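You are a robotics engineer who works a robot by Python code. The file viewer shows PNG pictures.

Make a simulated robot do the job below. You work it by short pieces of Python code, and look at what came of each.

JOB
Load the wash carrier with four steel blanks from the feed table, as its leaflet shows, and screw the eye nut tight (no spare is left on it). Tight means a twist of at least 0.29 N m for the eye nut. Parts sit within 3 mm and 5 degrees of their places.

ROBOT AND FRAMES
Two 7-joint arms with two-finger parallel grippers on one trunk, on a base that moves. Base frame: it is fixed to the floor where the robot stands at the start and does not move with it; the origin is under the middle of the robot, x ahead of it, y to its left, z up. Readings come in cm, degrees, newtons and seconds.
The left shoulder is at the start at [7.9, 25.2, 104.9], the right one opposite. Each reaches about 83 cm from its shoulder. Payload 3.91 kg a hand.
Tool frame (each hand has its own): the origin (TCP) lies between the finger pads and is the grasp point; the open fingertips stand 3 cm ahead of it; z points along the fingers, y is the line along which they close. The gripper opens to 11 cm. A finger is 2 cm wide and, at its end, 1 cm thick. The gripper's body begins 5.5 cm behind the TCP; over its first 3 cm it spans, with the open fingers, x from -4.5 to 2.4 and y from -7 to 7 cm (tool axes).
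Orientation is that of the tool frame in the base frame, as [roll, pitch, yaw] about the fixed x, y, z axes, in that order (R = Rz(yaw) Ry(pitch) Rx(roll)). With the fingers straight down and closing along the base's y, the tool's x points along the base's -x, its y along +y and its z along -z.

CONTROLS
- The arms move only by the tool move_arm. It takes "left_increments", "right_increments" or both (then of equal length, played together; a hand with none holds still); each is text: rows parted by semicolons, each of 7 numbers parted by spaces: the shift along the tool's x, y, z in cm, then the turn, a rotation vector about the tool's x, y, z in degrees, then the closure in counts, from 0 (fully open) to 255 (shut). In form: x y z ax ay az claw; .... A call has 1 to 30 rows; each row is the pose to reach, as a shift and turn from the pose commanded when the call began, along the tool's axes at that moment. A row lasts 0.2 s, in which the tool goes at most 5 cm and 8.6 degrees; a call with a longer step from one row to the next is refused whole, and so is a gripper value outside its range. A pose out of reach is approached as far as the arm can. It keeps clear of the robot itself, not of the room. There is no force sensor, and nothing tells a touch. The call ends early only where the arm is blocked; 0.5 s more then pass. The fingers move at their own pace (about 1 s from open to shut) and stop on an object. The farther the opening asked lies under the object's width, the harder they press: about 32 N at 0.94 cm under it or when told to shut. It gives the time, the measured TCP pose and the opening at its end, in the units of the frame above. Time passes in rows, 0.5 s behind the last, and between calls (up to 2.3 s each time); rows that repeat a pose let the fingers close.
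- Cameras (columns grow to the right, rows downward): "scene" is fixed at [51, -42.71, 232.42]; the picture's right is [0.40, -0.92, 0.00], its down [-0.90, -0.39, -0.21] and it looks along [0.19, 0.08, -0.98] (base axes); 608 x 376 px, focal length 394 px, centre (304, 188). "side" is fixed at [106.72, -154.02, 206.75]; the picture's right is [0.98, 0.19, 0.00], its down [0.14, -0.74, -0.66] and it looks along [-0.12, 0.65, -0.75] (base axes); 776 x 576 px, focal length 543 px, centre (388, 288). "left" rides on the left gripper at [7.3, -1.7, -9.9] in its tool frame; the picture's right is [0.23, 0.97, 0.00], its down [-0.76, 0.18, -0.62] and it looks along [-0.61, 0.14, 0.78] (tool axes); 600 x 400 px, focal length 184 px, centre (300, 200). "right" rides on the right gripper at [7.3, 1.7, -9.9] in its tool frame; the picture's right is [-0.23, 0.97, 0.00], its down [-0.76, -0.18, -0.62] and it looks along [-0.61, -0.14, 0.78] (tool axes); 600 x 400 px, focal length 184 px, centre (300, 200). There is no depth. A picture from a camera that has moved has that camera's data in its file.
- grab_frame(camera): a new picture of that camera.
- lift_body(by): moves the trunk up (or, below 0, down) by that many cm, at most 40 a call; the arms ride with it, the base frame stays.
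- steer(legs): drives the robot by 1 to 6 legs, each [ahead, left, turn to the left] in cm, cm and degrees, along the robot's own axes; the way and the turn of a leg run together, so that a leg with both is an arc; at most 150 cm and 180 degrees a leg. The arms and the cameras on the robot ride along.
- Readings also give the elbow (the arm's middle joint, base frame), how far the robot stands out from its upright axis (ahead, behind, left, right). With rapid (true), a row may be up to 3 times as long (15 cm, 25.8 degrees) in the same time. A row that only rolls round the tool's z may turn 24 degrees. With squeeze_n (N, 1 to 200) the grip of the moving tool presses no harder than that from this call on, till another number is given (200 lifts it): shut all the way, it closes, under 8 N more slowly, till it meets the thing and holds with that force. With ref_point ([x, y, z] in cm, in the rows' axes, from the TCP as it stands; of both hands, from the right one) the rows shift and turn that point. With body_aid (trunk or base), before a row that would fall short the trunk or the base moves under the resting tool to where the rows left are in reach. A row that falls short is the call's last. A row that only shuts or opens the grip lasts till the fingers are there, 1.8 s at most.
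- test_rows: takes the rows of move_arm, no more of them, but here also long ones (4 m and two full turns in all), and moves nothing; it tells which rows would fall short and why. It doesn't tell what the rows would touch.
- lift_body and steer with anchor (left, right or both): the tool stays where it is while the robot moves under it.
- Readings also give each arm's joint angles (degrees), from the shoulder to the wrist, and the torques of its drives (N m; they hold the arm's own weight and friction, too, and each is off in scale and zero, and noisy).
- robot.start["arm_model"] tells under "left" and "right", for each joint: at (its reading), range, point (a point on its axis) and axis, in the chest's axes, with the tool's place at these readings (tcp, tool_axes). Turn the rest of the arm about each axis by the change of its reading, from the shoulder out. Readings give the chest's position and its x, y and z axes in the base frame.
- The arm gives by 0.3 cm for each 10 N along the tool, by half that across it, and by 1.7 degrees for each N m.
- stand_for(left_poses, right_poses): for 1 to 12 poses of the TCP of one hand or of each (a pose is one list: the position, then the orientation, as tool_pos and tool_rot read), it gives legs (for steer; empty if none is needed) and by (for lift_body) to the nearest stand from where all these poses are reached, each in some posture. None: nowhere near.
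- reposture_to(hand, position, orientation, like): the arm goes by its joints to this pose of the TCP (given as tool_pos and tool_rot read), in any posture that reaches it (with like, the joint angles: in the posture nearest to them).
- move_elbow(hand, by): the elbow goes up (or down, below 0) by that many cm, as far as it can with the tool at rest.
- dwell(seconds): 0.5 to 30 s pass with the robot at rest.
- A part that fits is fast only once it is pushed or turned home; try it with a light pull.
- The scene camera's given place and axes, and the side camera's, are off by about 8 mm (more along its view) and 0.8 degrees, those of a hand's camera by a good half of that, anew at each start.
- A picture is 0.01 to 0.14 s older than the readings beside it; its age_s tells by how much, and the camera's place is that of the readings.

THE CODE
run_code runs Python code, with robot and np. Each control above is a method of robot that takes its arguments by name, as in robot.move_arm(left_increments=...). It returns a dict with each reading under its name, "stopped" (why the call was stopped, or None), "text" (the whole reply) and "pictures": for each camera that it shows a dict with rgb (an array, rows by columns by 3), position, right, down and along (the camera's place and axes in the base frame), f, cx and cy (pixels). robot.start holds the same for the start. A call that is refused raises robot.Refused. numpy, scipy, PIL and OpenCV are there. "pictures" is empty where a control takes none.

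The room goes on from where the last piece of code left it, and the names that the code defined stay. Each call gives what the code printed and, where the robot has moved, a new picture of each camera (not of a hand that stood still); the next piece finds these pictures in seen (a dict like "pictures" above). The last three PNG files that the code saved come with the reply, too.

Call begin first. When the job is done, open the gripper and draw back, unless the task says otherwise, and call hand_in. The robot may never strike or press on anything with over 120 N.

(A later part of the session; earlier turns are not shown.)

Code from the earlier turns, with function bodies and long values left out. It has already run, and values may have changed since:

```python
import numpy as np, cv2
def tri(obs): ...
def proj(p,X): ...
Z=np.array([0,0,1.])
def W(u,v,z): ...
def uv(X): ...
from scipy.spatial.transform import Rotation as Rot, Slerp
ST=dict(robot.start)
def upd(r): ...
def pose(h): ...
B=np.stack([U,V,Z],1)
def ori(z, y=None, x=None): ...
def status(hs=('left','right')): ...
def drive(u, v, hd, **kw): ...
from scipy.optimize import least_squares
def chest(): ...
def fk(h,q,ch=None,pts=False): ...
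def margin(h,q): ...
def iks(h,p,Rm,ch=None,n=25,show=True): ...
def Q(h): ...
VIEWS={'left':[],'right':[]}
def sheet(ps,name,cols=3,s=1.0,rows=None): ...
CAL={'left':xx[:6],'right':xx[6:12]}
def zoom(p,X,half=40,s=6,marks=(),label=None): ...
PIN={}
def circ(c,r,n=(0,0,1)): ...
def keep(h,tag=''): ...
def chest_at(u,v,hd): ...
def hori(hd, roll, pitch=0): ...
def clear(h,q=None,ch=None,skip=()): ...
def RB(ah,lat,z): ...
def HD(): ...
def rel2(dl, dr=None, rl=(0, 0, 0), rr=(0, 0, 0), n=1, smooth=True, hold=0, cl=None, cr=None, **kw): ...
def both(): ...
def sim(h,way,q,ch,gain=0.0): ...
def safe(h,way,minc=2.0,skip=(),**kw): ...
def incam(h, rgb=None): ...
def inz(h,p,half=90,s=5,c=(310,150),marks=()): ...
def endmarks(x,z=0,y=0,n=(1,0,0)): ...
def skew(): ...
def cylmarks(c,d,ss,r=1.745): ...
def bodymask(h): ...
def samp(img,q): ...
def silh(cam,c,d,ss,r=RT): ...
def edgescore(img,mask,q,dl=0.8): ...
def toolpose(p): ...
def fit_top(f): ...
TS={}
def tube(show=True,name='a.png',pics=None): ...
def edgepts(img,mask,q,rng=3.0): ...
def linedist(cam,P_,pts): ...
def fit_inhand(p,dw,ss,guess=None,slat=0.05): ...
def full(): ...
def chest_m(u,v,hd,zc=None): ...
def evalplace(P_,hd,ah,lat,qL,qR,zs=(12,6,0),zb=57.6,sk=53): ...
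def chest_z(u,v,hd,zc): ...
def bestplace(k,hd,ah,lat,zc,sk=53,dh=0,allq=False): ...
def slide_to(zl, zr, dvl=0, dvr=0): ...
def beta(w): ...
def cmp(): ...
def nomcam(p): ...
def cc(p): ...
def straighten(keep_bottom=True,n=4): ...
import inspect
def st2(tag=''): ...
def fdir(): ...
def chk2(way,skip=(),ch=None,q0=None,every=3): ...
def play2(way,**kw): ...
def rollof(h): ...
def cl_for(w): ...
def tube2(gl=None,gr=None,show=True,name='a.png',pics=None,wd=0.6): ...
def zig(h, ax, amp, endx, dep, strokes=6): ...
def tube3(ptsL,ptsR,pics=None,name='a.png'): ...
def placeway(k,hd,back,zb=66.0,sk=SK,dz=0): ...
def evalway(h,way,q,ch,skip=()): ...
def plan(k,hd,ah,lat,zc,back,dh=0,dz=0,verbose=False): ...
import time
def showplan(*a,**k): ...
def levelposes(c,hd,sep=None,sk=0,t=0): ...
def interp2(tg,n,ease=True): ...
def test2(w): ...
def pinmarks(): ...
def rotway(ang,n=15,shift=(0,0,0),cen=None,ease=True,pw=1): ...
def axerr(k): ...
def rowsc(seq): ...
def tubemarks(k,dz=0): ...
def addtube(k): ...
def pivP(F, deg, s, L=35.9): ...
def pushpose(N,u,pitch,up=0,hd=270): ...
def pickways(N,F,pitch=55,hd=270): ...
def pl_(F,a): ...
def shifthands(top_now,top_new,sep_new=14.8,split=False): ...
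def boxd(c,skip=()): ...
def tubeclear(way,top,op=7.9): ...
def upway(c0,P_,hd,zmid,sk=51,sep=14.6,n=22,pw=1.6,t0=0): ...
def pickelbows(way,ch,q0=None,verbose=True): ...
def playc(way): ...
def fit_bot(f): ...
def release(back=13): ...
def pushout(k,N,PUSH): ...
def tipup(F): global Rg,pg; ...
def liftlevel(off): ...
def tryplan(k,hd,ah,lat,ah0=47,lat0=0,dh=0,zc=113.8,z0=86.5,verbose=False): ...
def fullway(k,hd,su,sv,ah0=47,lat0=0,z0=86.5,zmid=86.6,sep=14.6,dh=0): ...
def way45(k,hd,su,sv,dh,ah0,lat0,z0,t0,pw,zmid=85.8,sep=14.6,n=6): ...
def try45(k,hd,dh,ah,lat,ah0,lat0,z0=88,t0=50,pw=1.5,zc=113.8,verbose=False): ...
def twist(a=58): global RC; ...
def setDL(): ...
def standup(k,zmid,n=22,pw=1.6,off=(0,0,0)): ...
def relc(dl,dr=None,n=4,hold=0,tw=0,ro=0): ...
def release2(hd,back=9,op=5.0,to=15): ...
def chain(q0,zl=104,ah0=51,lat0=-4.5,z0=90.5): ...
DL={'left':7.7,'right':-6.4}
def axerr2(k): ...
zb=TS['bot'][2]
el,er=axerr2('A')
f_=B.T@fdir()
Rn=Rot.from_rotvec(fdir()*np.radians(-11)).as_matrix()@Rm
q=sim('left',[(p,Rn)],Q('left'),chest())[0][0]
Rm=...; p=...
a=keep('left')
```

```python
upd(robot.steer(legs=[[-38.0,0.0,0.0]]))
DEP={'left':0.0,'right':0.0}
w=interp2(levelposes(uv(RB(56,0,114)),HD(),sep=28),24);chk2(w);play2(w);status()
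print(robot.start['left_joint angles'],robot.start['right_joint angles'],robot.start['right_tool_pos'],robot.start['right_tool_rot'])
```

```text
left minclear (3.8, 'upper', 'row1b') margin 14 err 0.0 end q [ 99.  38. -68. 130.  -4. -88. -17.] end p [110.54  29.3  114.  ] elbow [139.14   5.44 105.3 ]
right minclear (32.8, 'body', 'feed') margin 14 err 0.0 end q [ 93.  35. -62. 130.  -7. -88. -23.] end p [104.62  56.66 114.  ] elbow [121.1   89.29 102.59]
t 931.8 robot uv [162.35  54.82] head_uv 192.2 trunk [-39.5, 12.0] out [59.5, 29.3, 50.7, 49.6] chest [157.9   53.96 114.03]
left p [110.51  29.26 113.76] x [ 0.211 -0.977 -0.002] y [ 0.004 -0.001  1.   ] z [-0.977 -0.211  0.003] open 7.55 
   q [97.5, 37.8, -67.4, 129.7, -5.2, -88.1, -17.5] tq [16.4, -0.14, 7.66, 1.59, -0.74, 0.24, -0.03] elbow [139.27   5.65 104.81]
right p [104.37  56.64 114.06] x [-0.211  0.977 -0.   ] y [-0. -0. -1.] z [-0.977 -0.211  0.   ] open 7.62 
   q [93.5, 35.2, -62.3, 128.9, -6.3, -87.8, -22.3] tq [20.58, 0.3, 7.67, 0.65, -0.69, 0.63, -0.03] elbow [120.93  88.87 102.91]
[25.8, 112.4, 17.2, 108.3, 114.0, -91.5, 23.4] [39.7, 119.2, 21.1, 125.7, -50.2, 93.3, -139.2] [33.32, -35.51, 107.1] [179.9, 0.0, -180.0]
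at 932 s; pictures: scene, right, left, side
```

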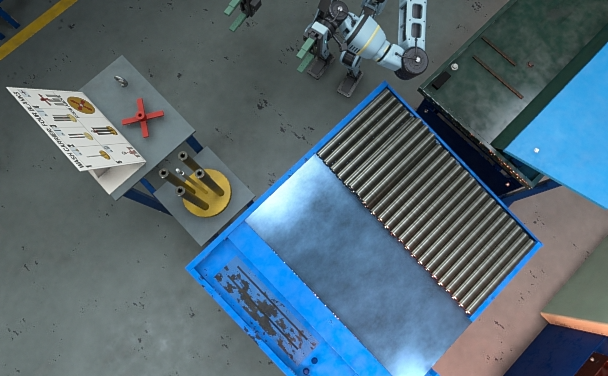

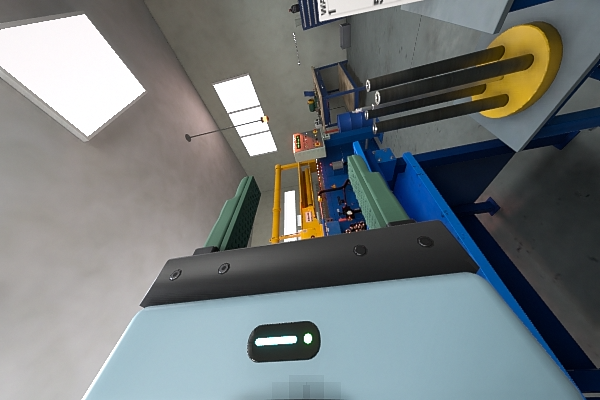

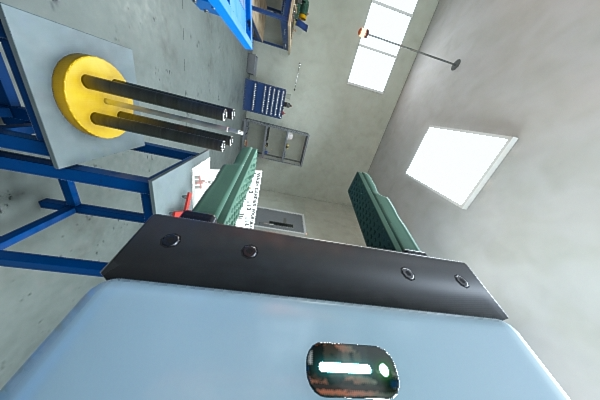

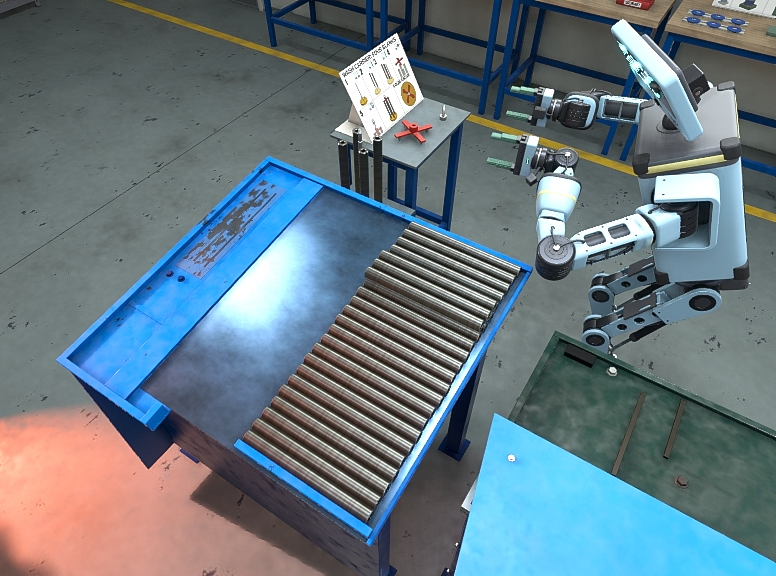

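```python
drive(150,88,188)
upd(robot.lift_body(by=10));status()
def down(yaw): 
    a=np.radians(yaw);return ori(np.array([0,0,-1.]),x=np.array([np.cos(a),np.sin(a),0]))
for su,sv,hd in[(103,56,185),(108,56,185),(104,60,200)]:
    ch=chest_at(su,sv,hd);print(su,sv,hd)
    o=iks('right',W(55.4,35.9,103),down(0),ch,n=14)
```

```text
t 937.9 robot uv [150.05  88.28] head_uv 188.0 trunk [-49.6, 1.9] out [59.6, 28.0, 46.4, 45.4] chest [150.1   88.34 124.62]
left p [ 96.41  66.48 123.59] x [ 0.139 -0.99  -0.003] y [-0.003 -0.004  1.   ] z [-0.99  -0.139 -0.003] open 7.55 
   q [65.6, 28.0, -48.9, 120.5, -11.4, -77.4, -33.5] tq [16.91, 0.41, 7.3, 3.37, -0.51, 0.41, -0.11] elbow [128.32  46.11 108.02]
right p [ 92.16  93.92 123.95] x [-0.143  0.99  -0.003] y [ 0.004 -0.003 -1.   ] z [-0.99  -0.143 -0.003] open 7.62 
   q [64.7, 26.2, -47.2, 119.8, -11.9, -77.1, -35.7] tq [21.11, -0.32, 6.86, 3.45, -0.51, 0.68, -0.14] elbow [117.5  122.11 107.33]
103 56 185
108 56 185
104 60 200
[ 103.   -7.  -98.   49.  -84.   85. -103.] margin 16 elbow [ 65.41  65.   124.43]
[  78.  -17.  -39.   49.   32. -110.   64.] margin 5 elbow [ 69.77  61.97 113.83]
at 938 s; pictures: scene, right, left, side
```

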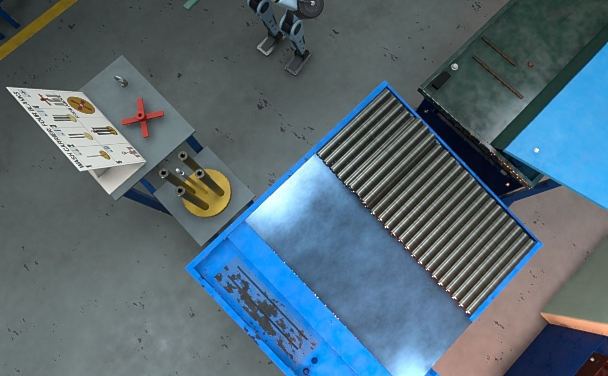

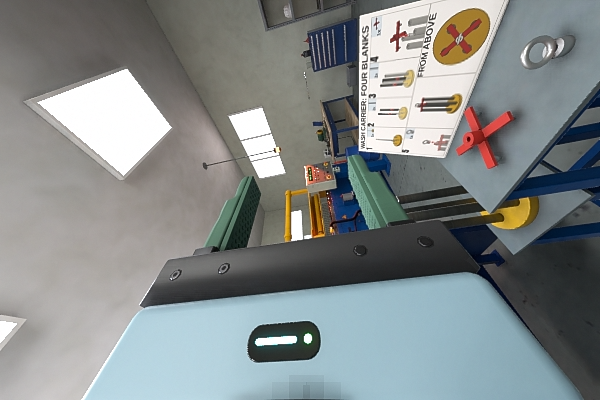

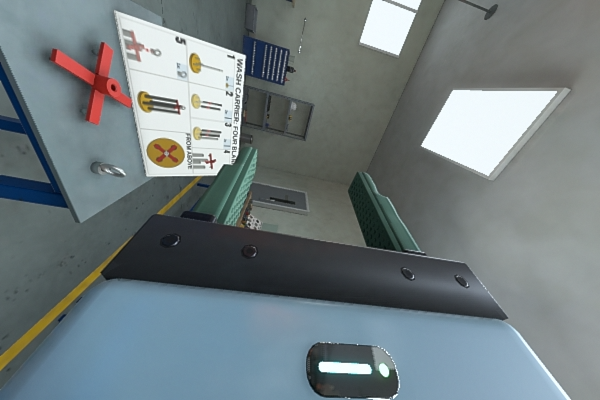

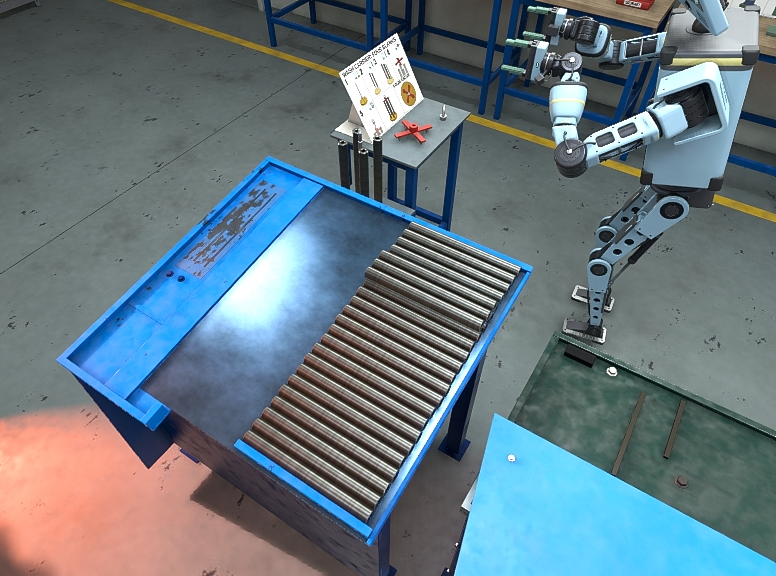

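```python
for (su,sv,hd),p in[((103,58,180),(55.4,35.9,103)),((98,56,185),(55.4,35.9,103)),((103,85,180),(58.7,68.8,85)),((105,98,180),(63,87,86))]:
    ch=chest_at(su,sv,hd);print(su,sv,hd,p)
    o=iks('left',W(*p),down(0),ch,n=16)
```

```text
103 58 180 (55.4, 35.9, 103)
[  92.   43.  -80.  100.  -97.   94. -124.] margin 21 elbow [ 75.17  12.26 120.12]
[ -54.  144.   52.  100.  -73.   65. -127.] margin 3 elbow [ 74.68  15.12 134.25]
[-54. 144.  52. 100. 107. -65.  53.] margin 3 elbow [ 74.67  15.13 134.24]
[  72.   36.  -51.  100.   68. -112.   51.] margin 3 elbow [ 75.78  15.21 111.54]
98 56 185 (55.4, 35.9, 103)
[  93.   38.  -83.  106.  -96.   93. -118.] margin 22 elbow [ 72.35  10.14 120.49]
[-63. 144.  67. 107.  98. -73.  62.] margin 3 elbow [ 72.18  11.03 130.56]
[  73.   32.  -56.  106.   70. -112.   58.] margin 3 elbow [ 73.15  12.96 111.43]
[ -63.  144.   67.  107.  -82.   73. -118.] margin 3 elbow [ 72.18  11.03 130.56]
103 85 180 (58.7, 68.8, 85)
[  82.   34.  -98.   95. -108.   73. -115.] margin 42 elbow [ 73.72  43.75 114.01]
[ 76.  34. -90.  95.  67. -78.  63.] margin 37 elbow [ 74.86  43.6  111.54]
[ 57.  30. -62.  95.  52. -94.  53.] margin 21 elbow [ 78.93  45.48 103.82]
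[  42.   18.  -38.   95.   33. -107.   39.] margin 8 elbow [83.14 51.11 97.47]
105 98 180 (63, 87, 86)
[  85.   28. -102.   98. -108.   73. -106.] margin 42 elbow [ 73.84  59.83 114.87]
[ 67.  28. -78.  98.  60. -88.  67.] margin 27 elbow [ 77.43  59.81 107.34]
[  44.   16.  -46.   98.   36. -108.   49.] margin 7 elbow [83.94 65.45 97.91]
at 938 s; pictures: none, as the robot has not moved
```

```python
upd(robot.move_elbow(hand='left',by=18));print(Q('left'),uv(ST['left_elbow']))
hd=HD();way=[(RB(54,18,118),hori(hd,90,30)),(RB(50,20,112),hori(hd,90,60)),(RB(46,22,108),hori(hd,90,90)),(RB(46,22,106),down(hd+135)),(RB(46,22,106),down(hd+180))]
for q,e in sim('left',way,Q('left'),chest()): print(q.round(),round(margin('left',q)),round(e,2),uv(fk('left',q,None,True)[2][3]),clear('left',q)[0])
wayR=[(RB(50,-26,116),hori(hd,270,0))]
for q,e in sim('right',wayR,Q('right'),chest()): print(q.round(),round(margin('right',q)),round(e,2),uv(fk('right',q,None,True)[2][3]))
```

```text
[104.1  39.4 -93.3 120.7   0.  -81.3   2.8] [126.88  40.6  125.2 ]
[107.  46. -90. 122.  36. -78.  -9.] 22 0.0 [129.92  38.02 126.52] (36.4, 'upper', 'feed')
[108.  47. -90. 116.  68. -82. -20.] 28 0.0 [130.43  37.61 126.76] (36.3, 'upper', 'feed')
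[106.  45. -90. 104.  93. -92. -32.] 23 0.0 [129.47  38.37 125.93] (36.2, 'upper', 'feed')
[105.  45. -92. 104.  92. -89.  13.] 26 0.0 [129.46  38.34 125.24] (35.7, 'upper', 'feed')
[105.  45. -92. 104.  92. -89.  58.] 26 0.0 [129.46  38.34 125.35] (35.8, 'upper', 'feed')
[ 42.  52. -38. 135. -15. -64. -23.] 9 0.0 [128.26 136.25 106.44]
at 940 s; pictures: scene, side
```

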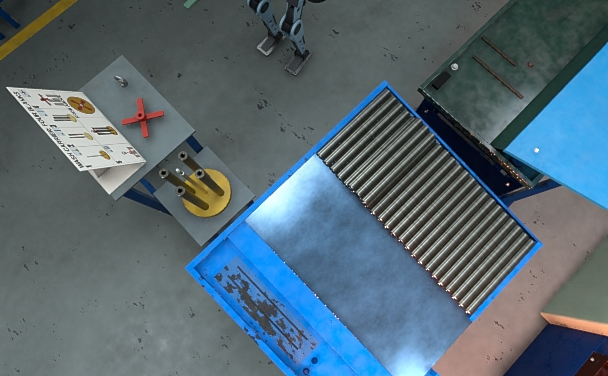

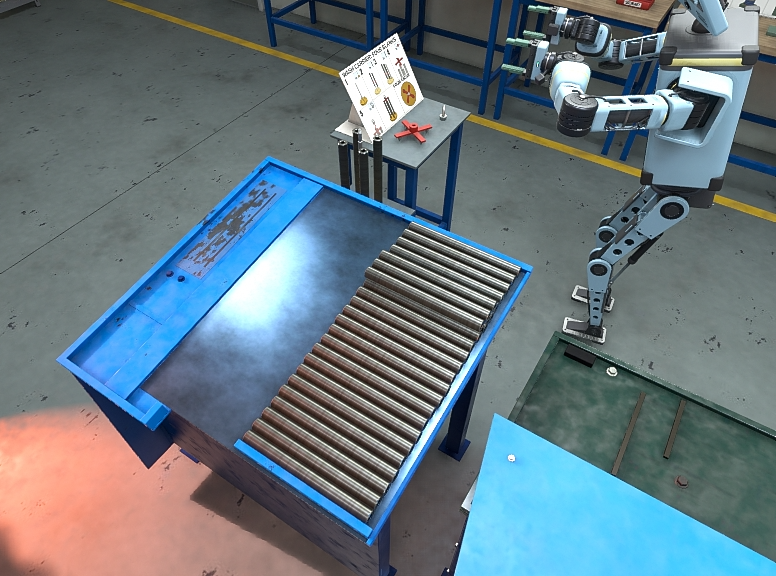

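```python
safe('right',[(RB(55,-22,123),hori(hd+8,270,0))],claw=0)
safe('left',way,claw=60)
drive(105,89,180);status()
safe('left',[(W(58.7,68.8,99),down(0))])
V1=[keep('left')]
safe('left',[(W(58.7,68.8,92),down(0))])
V1.append(keep('left'));status()
sheet([zoom(p,W(58.7,68.8,82),100,3) for p in V1],'a.png',cols=2)
```

```text
t 950.2 robot uv [105.96  89.41] head_uv 179.7 trunk [-49.6, 1.8] out [58.1, 28.0, 53.2, 55.0] chest [106.05  89.12 124.86]
left p [ 59.79  67.37 106.19] x [ 1.    -0.009  0.003] y [-0.009 -1.     0.005] z [ 0.003 -0.005 -1.   ] open 8.35 
   q [102.4, 44.8, -89.7, 103.5, 90.7, -91.1, 58.5] tq [18.14, -0.12, 8.74, 0.26, 0.17, 0.04, 0.03] elbow [ 78.17  42.71 124.68]
right p [ 51.09 111.4  122.92] x [-0.129  0.992 -0.002] y [ 0.002 -0.002 -1.   ] z [-0.992 -0.129 -0.002] open 11.0 
   q [57.2, 44.7, -38.5, 126.4, 2.2, -60.7, -34.9] tq [18.96, 2.5, 7.18, 2.35, -0.6, 0.68, -0.09] elbow [ 84.95 136.59 108.44]
t 952.1 robot uv [105.96  89.42] head_uv 179.6 trunk [-49.6, 1.8] out [58.1, 28.0, 51.3, 55.0] chest [106.1   89.23 124.69]
left p [58.97 68.7  91.99] x [ 1.     0.002 -0.002] y [ 0.002 -1.     0.002] z [-0.002 -0.002 -1.   ] open 8.35 
   q [89.0, 40.1, -95.5, 96.0, 78.8, -77.7, 57.9] tq [18.74, 0.92, 8.25, 1.41, 0.08, 0.02, 0.0] elbow [ 77.41  44.9  118.13]
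right p [ 51.03 111.47 123.24] x [-0.127  0.992  0.   ] y [ 0.002  0.    -1.   ] z [-0.992 -0.127 -0.002] open 11.0 
   q [57.2, 44.7, -38.5, 126.3, 2.2, -60.6, -34.9] tq [18.14, 2.76, 7.27, 2.64, -0.6, 0.88, -0.07] elbow [ 85.05 136.53 108.54]
at 952 s; pictures: scene, right, left, side, a.png
```

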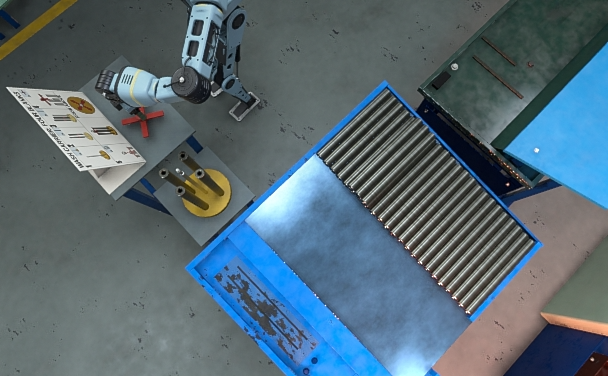

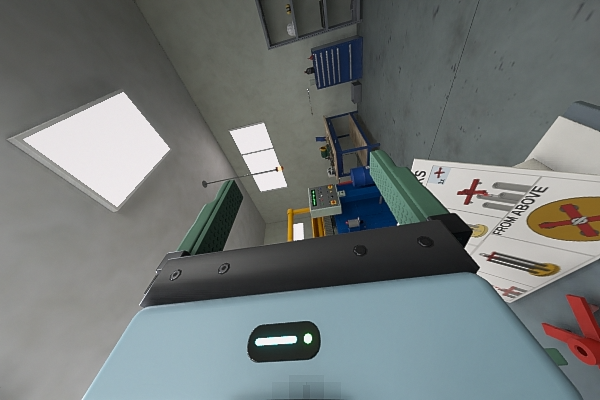

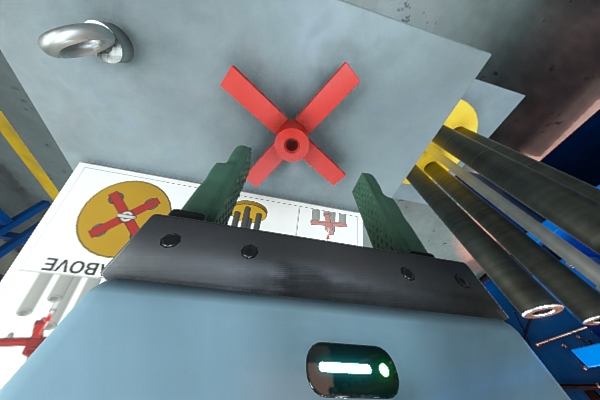

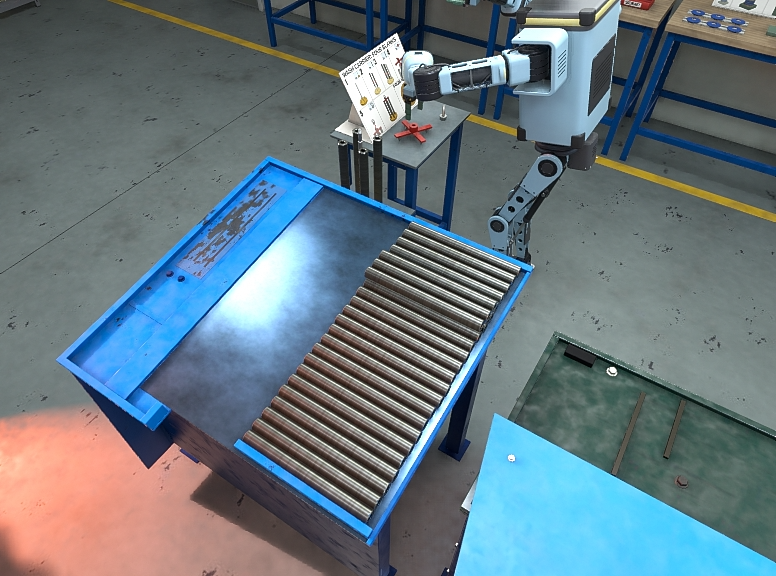

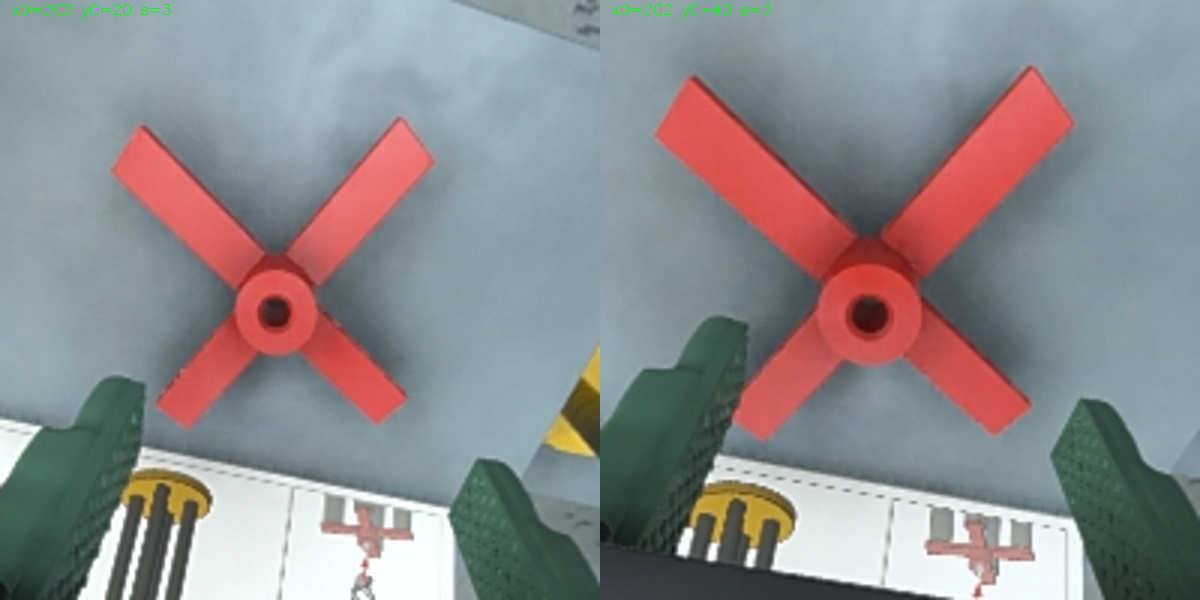

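```python
for yw in(70,-70):
    safe('left',[(W(58.7,68.8,92),down(yw))],astep=8);V1.append(keep('left'))
safe('left',[(W(58.7,68.8,92),down(0))],astep=8)
def redness(p):
    im=p['rgb'].astype(np.float32);r=(im[...,0]-(im[...,1]+im[...,2])/2)/(im.sum(-1)/3+15);return np.clip((r-0.05)/0.6,0,1)
def crossparts(x):
    u,v,yaw,zt,zb,zh,L,w,R=x[:9];c=W(u,v,0);parts=[]
    for a in(yaw,yaw+90):
        d=B@np.array([np.cos(np.radians(a)),np.sin(np.radians(a)),0]);n=np.cross(Z,d)
        parts.append(np.array([c+s1*L*d+s2*w*n+z*Z for s1 in(1,-1) for s2 in(1,-1) for z in(zt,zb)]))
    parts.append(np.vstack([circ(c+zh*Z,R,Z),circ(c+zb*Z,R,Z)]));return parts
def render(p,parts,box,s=6):
    x0,y0,x1,y1=box;im=np.zeros(((y1-y0)*s,(x1-x0)*s),np.uint8)
    for P_ in parts:
        q=((proj(p,P_)-[x0,y0])*s-0.5);h=cv2.convexHull((q*16).astype(np.int32));cv2.fillConvexPoly(im,h,255,cv2.LINE_AA,4)
    return cv2.GaussianBlur(cv2.resize(im,(x1-x0,y1-y0),interpolation=cv2.INTER_AREA).astype(np.float32)/255,(0,0),0.8)
x0=np.array([58.5,68.8,35,81.0,80.0,83.2,8.2,1.0,1.7])
cand=[]
for h in VIEWS:
    for i,p in enumerate(VIEWS[h]):
        cc(p);d=W(58.7,68.8,81)-np.array(p['position'])
        if d@np.array(p['along'])>5 and np.linalg.norm(d)<45:
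            q=proj(p,W(58.7,68.8,81))
            if 30<q[0]<570 and 25<q[1]<215 and redness(p)[int(q[1])-3:int(q[1])+3,int(q[0])-3:int(q[0])+3].mean()>0.5: cand.append((h,i,round(float(np.linalg.norm(d))),uv(np.array(p['position'])).round()))
print(cand)
sheet([zoom(VIEWS[h][i],W(58.7,68.8,81),75,2,label='%s %d'%(h,i)) for h,i,d,_ in cand],'a.png',cols=5)
```

```text
[('left', 1, 44, array([ 67.,  46., 117.])), ('left', 10, 37, array([ 78.,  58., 111.])), ('left', 11, 31, array([ 71.,  63., 109.])), ('left', 12, 34, array([ 67.,  54., 110.])), ('left', 13, 31, array([ 71.,  73., 110.])), ('left', 147, 29, array([ 66.,  71., 109.])), ('left', 148, 22, array([ 66.,  70., 102.])), ('left', 149, 22, array([ 59.,  76., 102.])), ('left', 150, 22, array([ 63.,  62., 102.])), ('right', 1, 34, array([ 70.,  83., 109.])), ('right', 2, 30, array([ 68.,  84., 106.])), ('right', 5, 27, array([ 70.,  72., 105.])), ('right', 6, 25, array([ 67.,  68., 104.])), ('right', 7, 26, array([ 65.,  63., 105.])), ('right', 9, 26, array([79., 73., 97.])), ('right', 10, 24, array([74., 62., 99.]))]
at 961 s; pictures: scene, side, a.png
```

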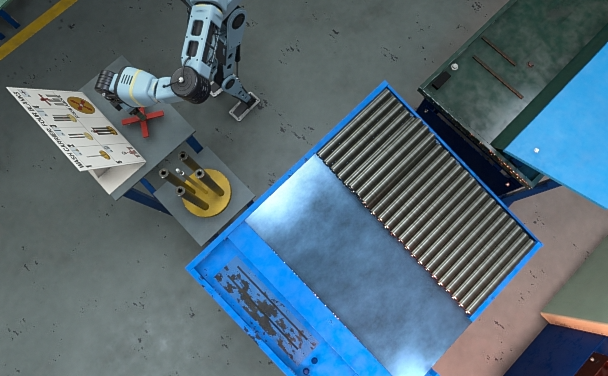

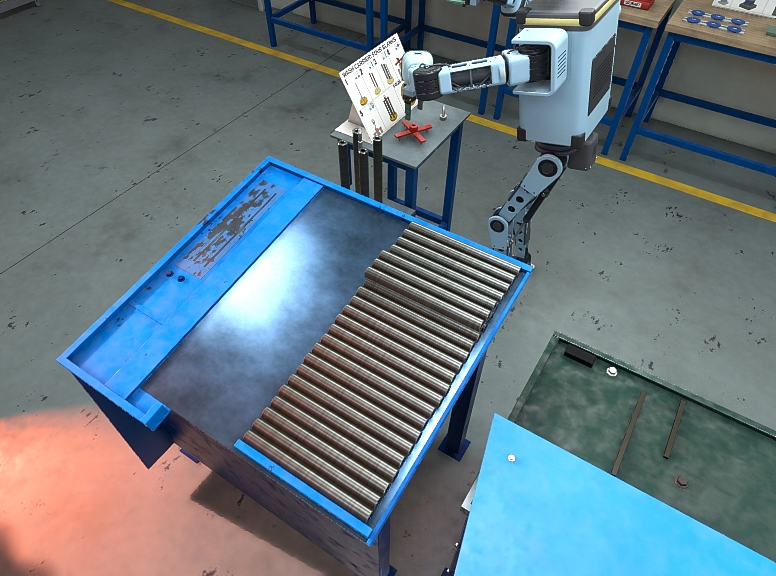

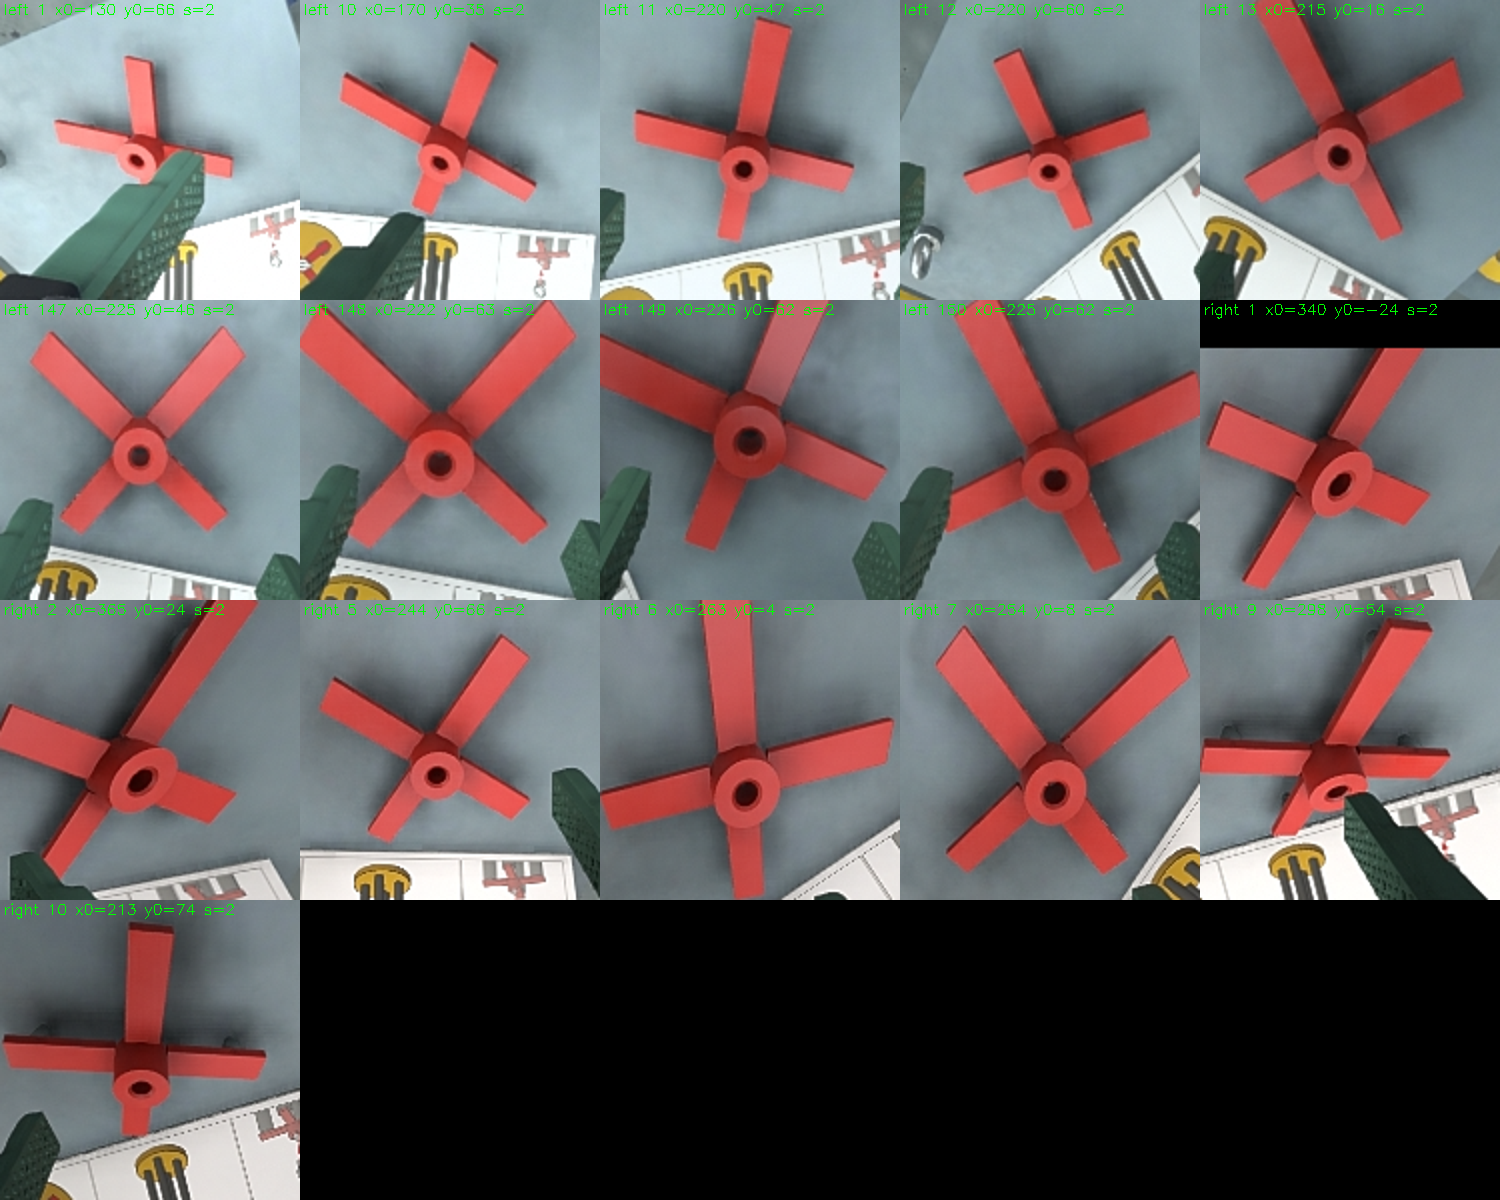

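```python
use=[('left',10),('left',11),('left',12),('left',147),('left',149),('left',150),('right',2),('right',5),('right',7),('right',10)]
def fitcross(views,x0,free,shift=True,nfev=25):
    data=[]
    for p in views:
        q=np.vstack([proj(p,P_) for P_ in crossparts(x0)]);b=[int(max(0,q[:,0].min()-10)),int(max(0,q[:,1].min()-10)),int(min(600,q[:,0].max()+10)),int(min(400,q[:,1].max()+10))]
        m=(redness(p)>0.45).astype(np.float32)[b[1]:b[3],b[0]:b[2]];data.append((p,b,cv2.GaussianBlur(m,(0,0),0.8)))
    def full_(y): x=x0.copy();x[free]=y;return x
    def f(y): 
        parts=crossparts(full_(y));return np.concatenate([(render(p,parts,b)-m).ravel() for p,b,m in data])
    def jf(y):
        return np.stack([(f(y+np.eye(len(y))[i]*st)-f(y-np.eye(len(y))[i]*st))/(2*st) for i,st in enumerate([0.4 if k==2 else 0.06 for k in free])],1)
    s=least_squares(f,x0[free],jac=jf,max_nfev=nfev,loss='soft_l1',f_scale=0.3);return full_(s.x),s.cost
t0_=time.time()
XC,c=fitcross([VIEWS[h][i] for h,i in use],np.array([58.7,68.8,35,80.7,79.9,83.2,8.8,1.0,1.7]),list(range(9)));print(XC.round(2),c,time.time()-t0_)
XC2,c=fitcross([VIEWS['left'][i] for i in(147,149,150)],XC,[0,1,2]);print(XC2.round(2))
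def crossmarks(x):
    u,v,yaw,zt,zb,zh,L,w,R=x[:9];c=W(u,v,0);m=[circ(c+zh*Z,R,Z),circ(c+zh*Z,0.65,Z)]
    for P_ in crossparts(x)[:2]: m.append(P_[[0,2,6,4,0]]);m.append(P_[[1,3,7,5,1]])
    return m
low=[i for i,p in enumerate(VIEWS['left']) if 86<p['position'][2]<108 and 72<uv(np.array(p['position']))[0]<100 and 0<proj(p,W(*XC[:2],80))[0]<600 and 0<proj(p,W(*XC[:2],80))[1]<230 and i>100];print(low)
sheet([zoom(VIEWS[h][i],W(*XC[:2],81),70,4,marks=crossmarks(XC)) for h,i in[('left',149),('right',10),('right',9)]+[('left',i) for i in low[-3:]]],'a.png',cols=3)
```

```text
[58.45 69.45 39.54 80.13 80.15 81.83  6.78 -0.02  3.08] 7152.428678923845 6.934854507446289
[58.55 69.62 53.8  80.13 80.15 81.83  6.78 -0.02  3.08]
[141]
at 961 s; pictures: a.png
```

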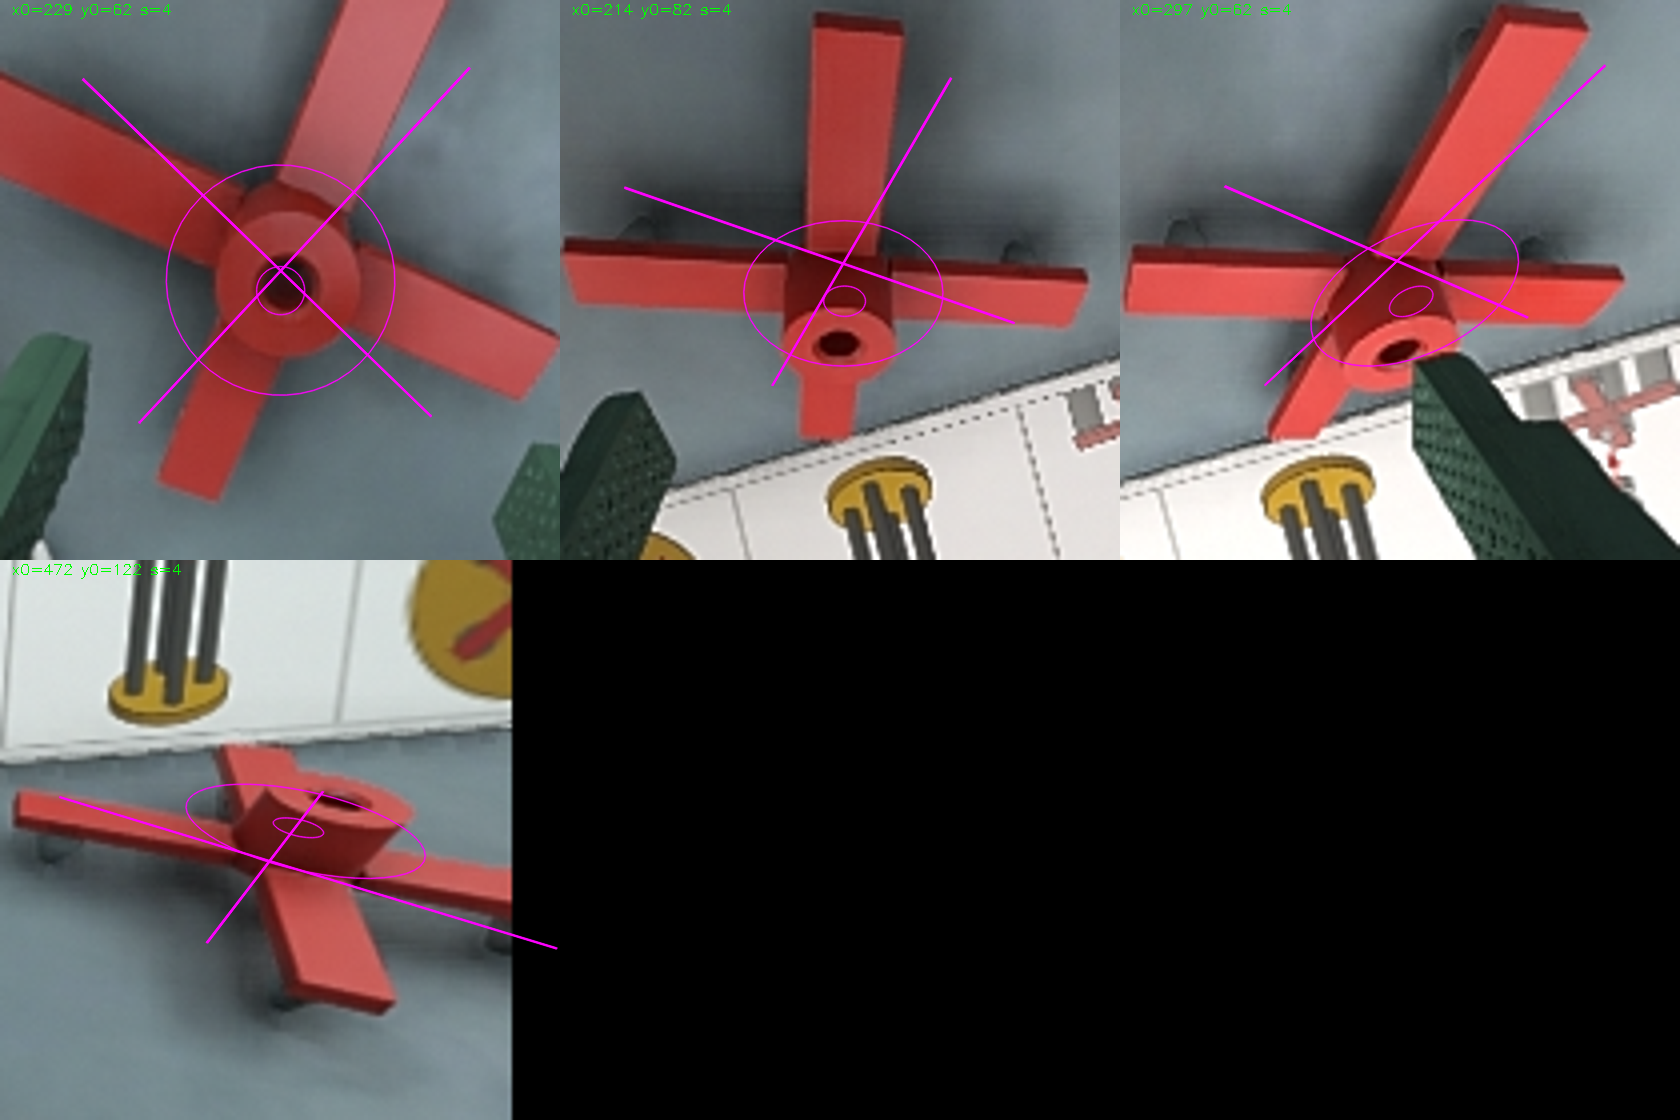

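```python
XC,c=fitcross([VIEWS[h][i] for h,i in use],np.array([58.5,69.1,61,80.7,79.9,83.3,8.8,1.0,1.75]),list(range(9)));print(XC.round(2),c)
XC2,c=fitcross([VIEWS['left'][i] for i in(147,149,150)],XC,[0,1,2]);print(XC2.round(2))
X,res=tri([(VIEWS['left'][149],229+289/4,62+283/4),(VIEWS['right'][10],214+(839-560)/4,82+345/4),(VIEWS['right'][9],297+(1399-1120)/4,62+352/4),(VIEWS['left'][141],472+340/4,122+(801-560)/4)]);print(uv(X),res)
sheet([zoom(VIEWS[h][i],W(*XC[:2],81),70,4,marks=crossmarks(XC)) for h,i in[('left',149),('right',10),('right',9),('left',141),('left',148),('left',150)]],'a.png',cols=3)
```

```text
[58.09 69.8  59.11 80.36 79.65 83.11  8.41  1.12  1.81] 2179.2823752987383
[58.47 69.7  58.49 80.36 79.65 83.11  8.41  1.12  1.81]
[58.51 70.   83.32] [0.27, 0.34, 0.27, 0.21]
at 961 s; pictures: a.png
```

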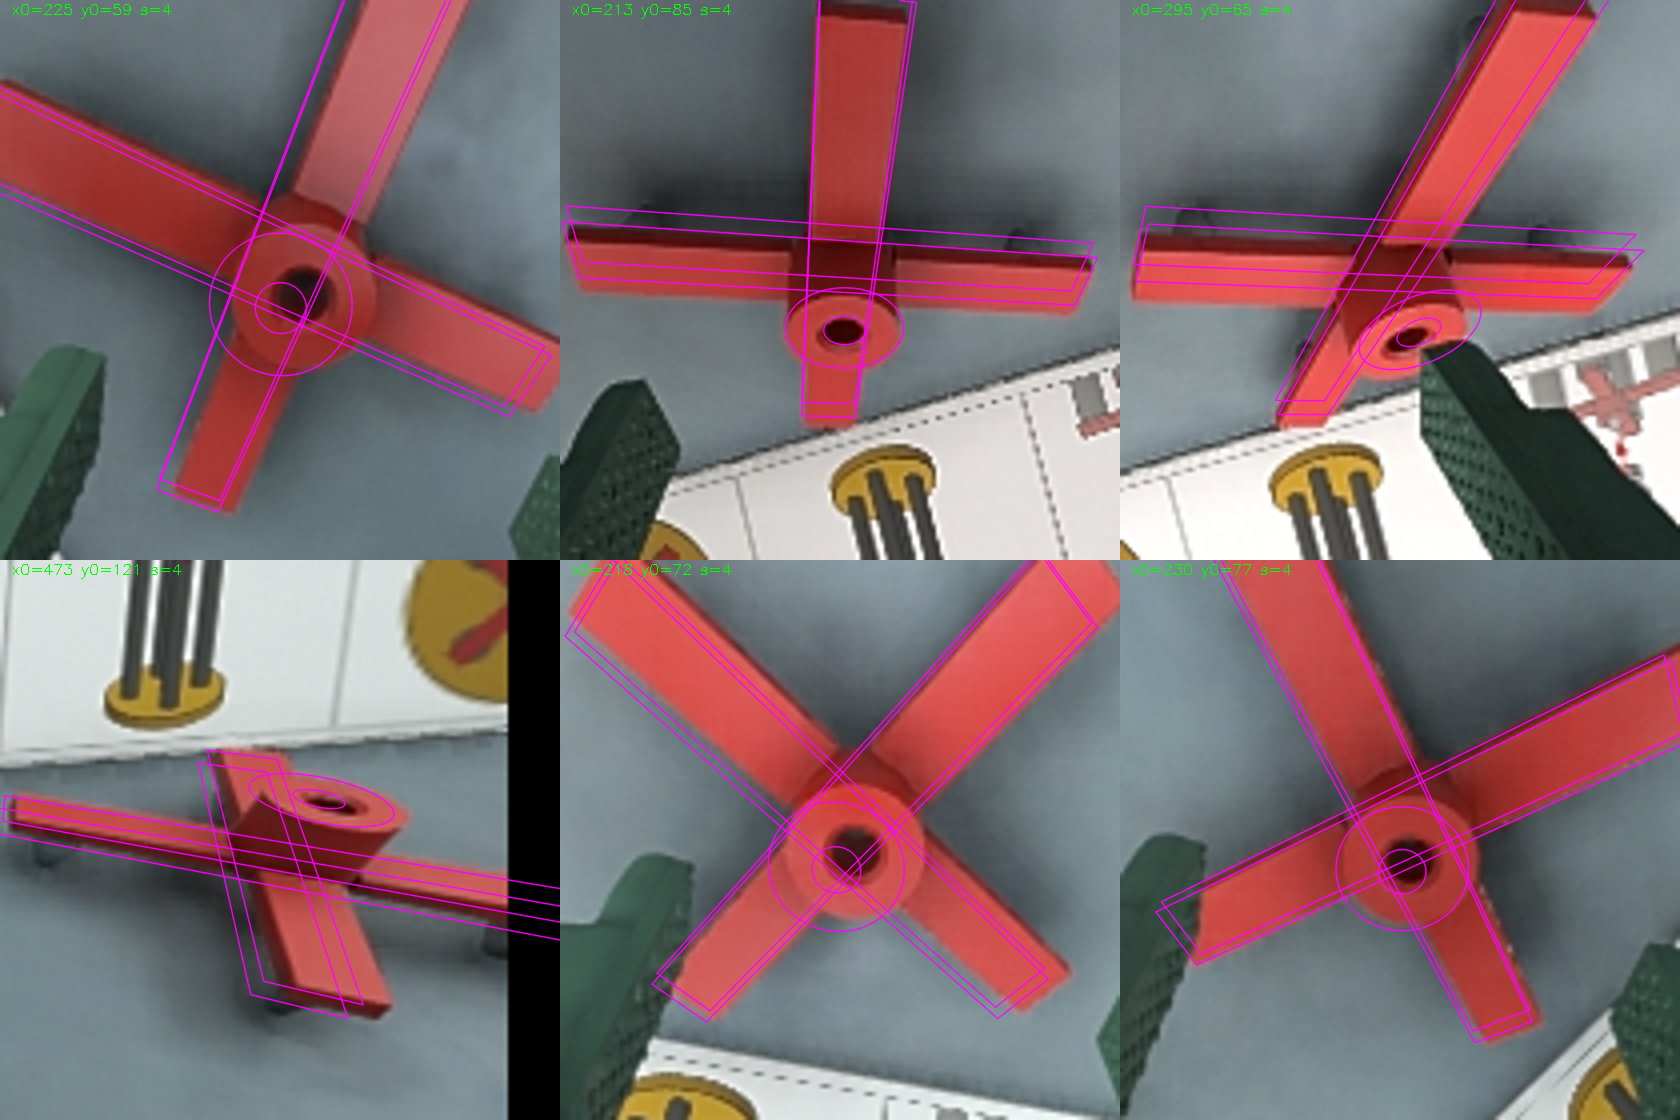

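```python
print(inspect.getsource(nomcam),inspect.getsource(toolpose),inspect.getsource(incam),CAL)
def holepx(p,X):
    q=proj(p,X);x0,y0=int(q[0])-12,int(q[1])-12;g=p['rgb'][y0:y0+25,x0:x0+25,0].astype(float)
    from scipy import ndimage as ni
    m=g<(g.min()+np.percentile(g,75))/2;lab,n=ni.label(m);k=lab[np.unravel_index(np.argmin(ni.gaussian_filter(g,1)),g.shape)];yy,xx=np.nonzero(lab==k)
    return x0+xx.mean()+0.5,y0+yy.mean()+0.5
for grp in([('left',i) for i in(147,148,149,150)],[('left',i) for i in(10,11,12,13)],[('right',i) for i in(1,2,5,6,7,10)]):
    obs=[(VIEWS[h][i],*holepx(VIEWS[h][i],W(58.5,69.7,83.2))) for h,i in grp];X,res=tri(obs);print(grp,uv(X),res,[round(o[0].get('age_s',0),2) for o in obs])
```

```text
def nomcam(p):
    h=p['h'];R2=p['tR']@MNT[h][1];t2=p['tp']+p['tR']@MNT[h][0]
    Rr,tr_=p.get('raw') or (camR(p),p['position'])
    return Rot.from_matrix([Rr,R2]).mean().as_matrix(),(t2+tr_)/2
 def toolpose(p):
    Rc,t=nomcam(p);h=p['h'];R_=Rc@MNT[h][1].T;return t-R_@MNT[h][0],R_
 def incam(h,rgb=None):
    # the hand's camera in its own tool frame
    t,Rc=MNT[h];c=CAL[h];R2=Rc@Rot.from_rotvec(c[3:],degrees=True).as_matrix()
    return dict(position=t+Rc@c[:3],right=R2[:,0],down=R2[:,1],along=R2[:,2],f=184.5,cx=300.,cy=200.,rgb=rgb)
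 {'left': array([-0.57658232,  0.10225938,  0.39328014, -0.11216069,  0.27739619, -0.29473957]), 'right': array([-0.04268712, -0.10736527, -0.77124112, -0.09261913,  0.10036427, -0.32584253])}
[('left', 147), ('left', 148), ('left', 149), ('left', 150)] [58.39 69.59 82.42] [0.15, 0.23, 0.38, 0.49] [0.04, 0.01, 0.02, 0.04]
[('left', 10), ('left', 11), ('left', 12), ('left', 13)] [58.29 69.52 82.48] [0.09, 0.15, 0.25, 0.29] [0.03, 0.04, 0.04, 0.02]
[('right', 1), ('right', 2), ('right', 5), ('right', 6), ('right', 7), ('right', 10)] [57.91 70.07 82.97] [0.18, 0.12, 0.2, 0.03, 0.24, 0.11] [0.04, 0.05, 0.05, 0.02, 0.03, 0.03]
at 961 s; pictures: none, as the robot has not moved
```

```python
x1=np.array([58.3,69.8,58.8,80.45,79.65,83.2,8.7,1.0,1.8])
allv=[('left',i) for i in(10,11,12,13,147,148,149,150)]+[('right',i) for i in(2,5,6,7,10)]
R_={}
for h,i in allv:
    p=VIEWS[h][i];x,c=fitcross([p],x1,[0,1,2,6,7]);R_[h,i]=x
    tR=B.T@p['tR'];print(h,i,x[[0,1,2,6,7]].round(2),round(c),'cam',uv(np.array(p['position'])).round(1),'x',tR[:,0].round(2),'z',tR[:,2].round(2),'px',proj(p,W(58.3,69.8,80.4)).round())
sheet([zoom(VIEWS[h][i],W(*XC[:2],81),70,4,marks=crossmarks(R_[h,i])) for h,i in[('left',147),('left',149),('left',150),('left',11),('right',5),('right',10)]],'a.png',cols=3)
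```

```text
left 10 [58.54 69.4  59.56  8.52  1.11] 16 cam [ 78.4  57.8 110.8] x [ 0.92 -0.17 -0.34] z [-0.34  0.05 -0.94] px [241. 110.]
left 11 [58.23 69.36 59.66  8.61  1.13] 11 cam [ 70.8  62.9 108.6] x [ 0.85 -0.49 -0.18] z [-0.15  0.09 -0.98] px [290. 125.]
left 12 [58.09 69.49 59.69  8.59  1.1 ] 23 cam [ 67.2  54.4 110.4] x [ 0.42 -0.89 -0.18] z [-0.08  0.16 -0.98] px [294. 139.]
left 13 [58.71 69.47 59.62  8.64  1.1 ] 64 cam [ 70.5  72.9 109.7] x [ 0.91  0.33 -0.26] z [-0.24 -0.09 -0.97] px [283.  88.]
left 147 [58.61 69.55 59.6   8.66  1.12] 7 cam [ 66.1  70.6 108.8] x [ 1.  0. -0.] z [-0. -0. -1.] px [293. 121.]
left 148 [58.52 69.36 59.74  8.73  1.12] 11 cam [ 66.3  70.3 101.9] x [ 1.  0. -0.] z [-0. -0. -1.] px [289. 138.]
left 149 [58.68 69.85 59.59  8.67  1.12] 10 cam [ 59.3  76.3 101.9] x [ 0.34  0.94 -0.  ] z [ 0. -0. -1.] px [297. 127.]
left 150 [57.96 69.54 59.76  8.74  1.12] 42 cam [ 62.8  62.4 102. ] x [ 0.34 -0.94 -0.  ] z [ 0.  0. -1.] px [299. 144.]
right 2 [57.77 70.03 59.71  8.43  1.1 ] 55 cam [ 67.8  84.3 105.6] x [ 1.   -0.   -0.03] z [-0.03  0.   -1.  ] px [428. 104.]
right 5 [57.73 69.85 59.62  8.44  1.08] 8 cam [ 70.3  72.3 105. ] x [ 0.96  0.26 -0.09] z [-0.09 -0.02 -1.  ] px [312. 142.]
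right 6 [57.72 70.14 59.72  8.44  1.09] 18 cam [ 66.8  68.2 104.4] x [ 0.85 -0.49 -0.17] z [-0.15  0.09 -0.98] px [333.  88.]
right 7 [57.96 70.35 59.73  8.49  1.1 ] 72 cam [ 64.9  63.3 105.4] x [ 0.49 -0.85 -0.17] z [-0.08  0.15 -0.99] px [328.  92.]
right 10 [57.58 70.09 59.68  8.46  1.11] 36 cam [73.6 62.4 98.6] x [ 0.93 -0.16 -0.34] z [-0.33  0.07 -0.94] px [283. 151.]
at 961 s; pictures: a.png
```

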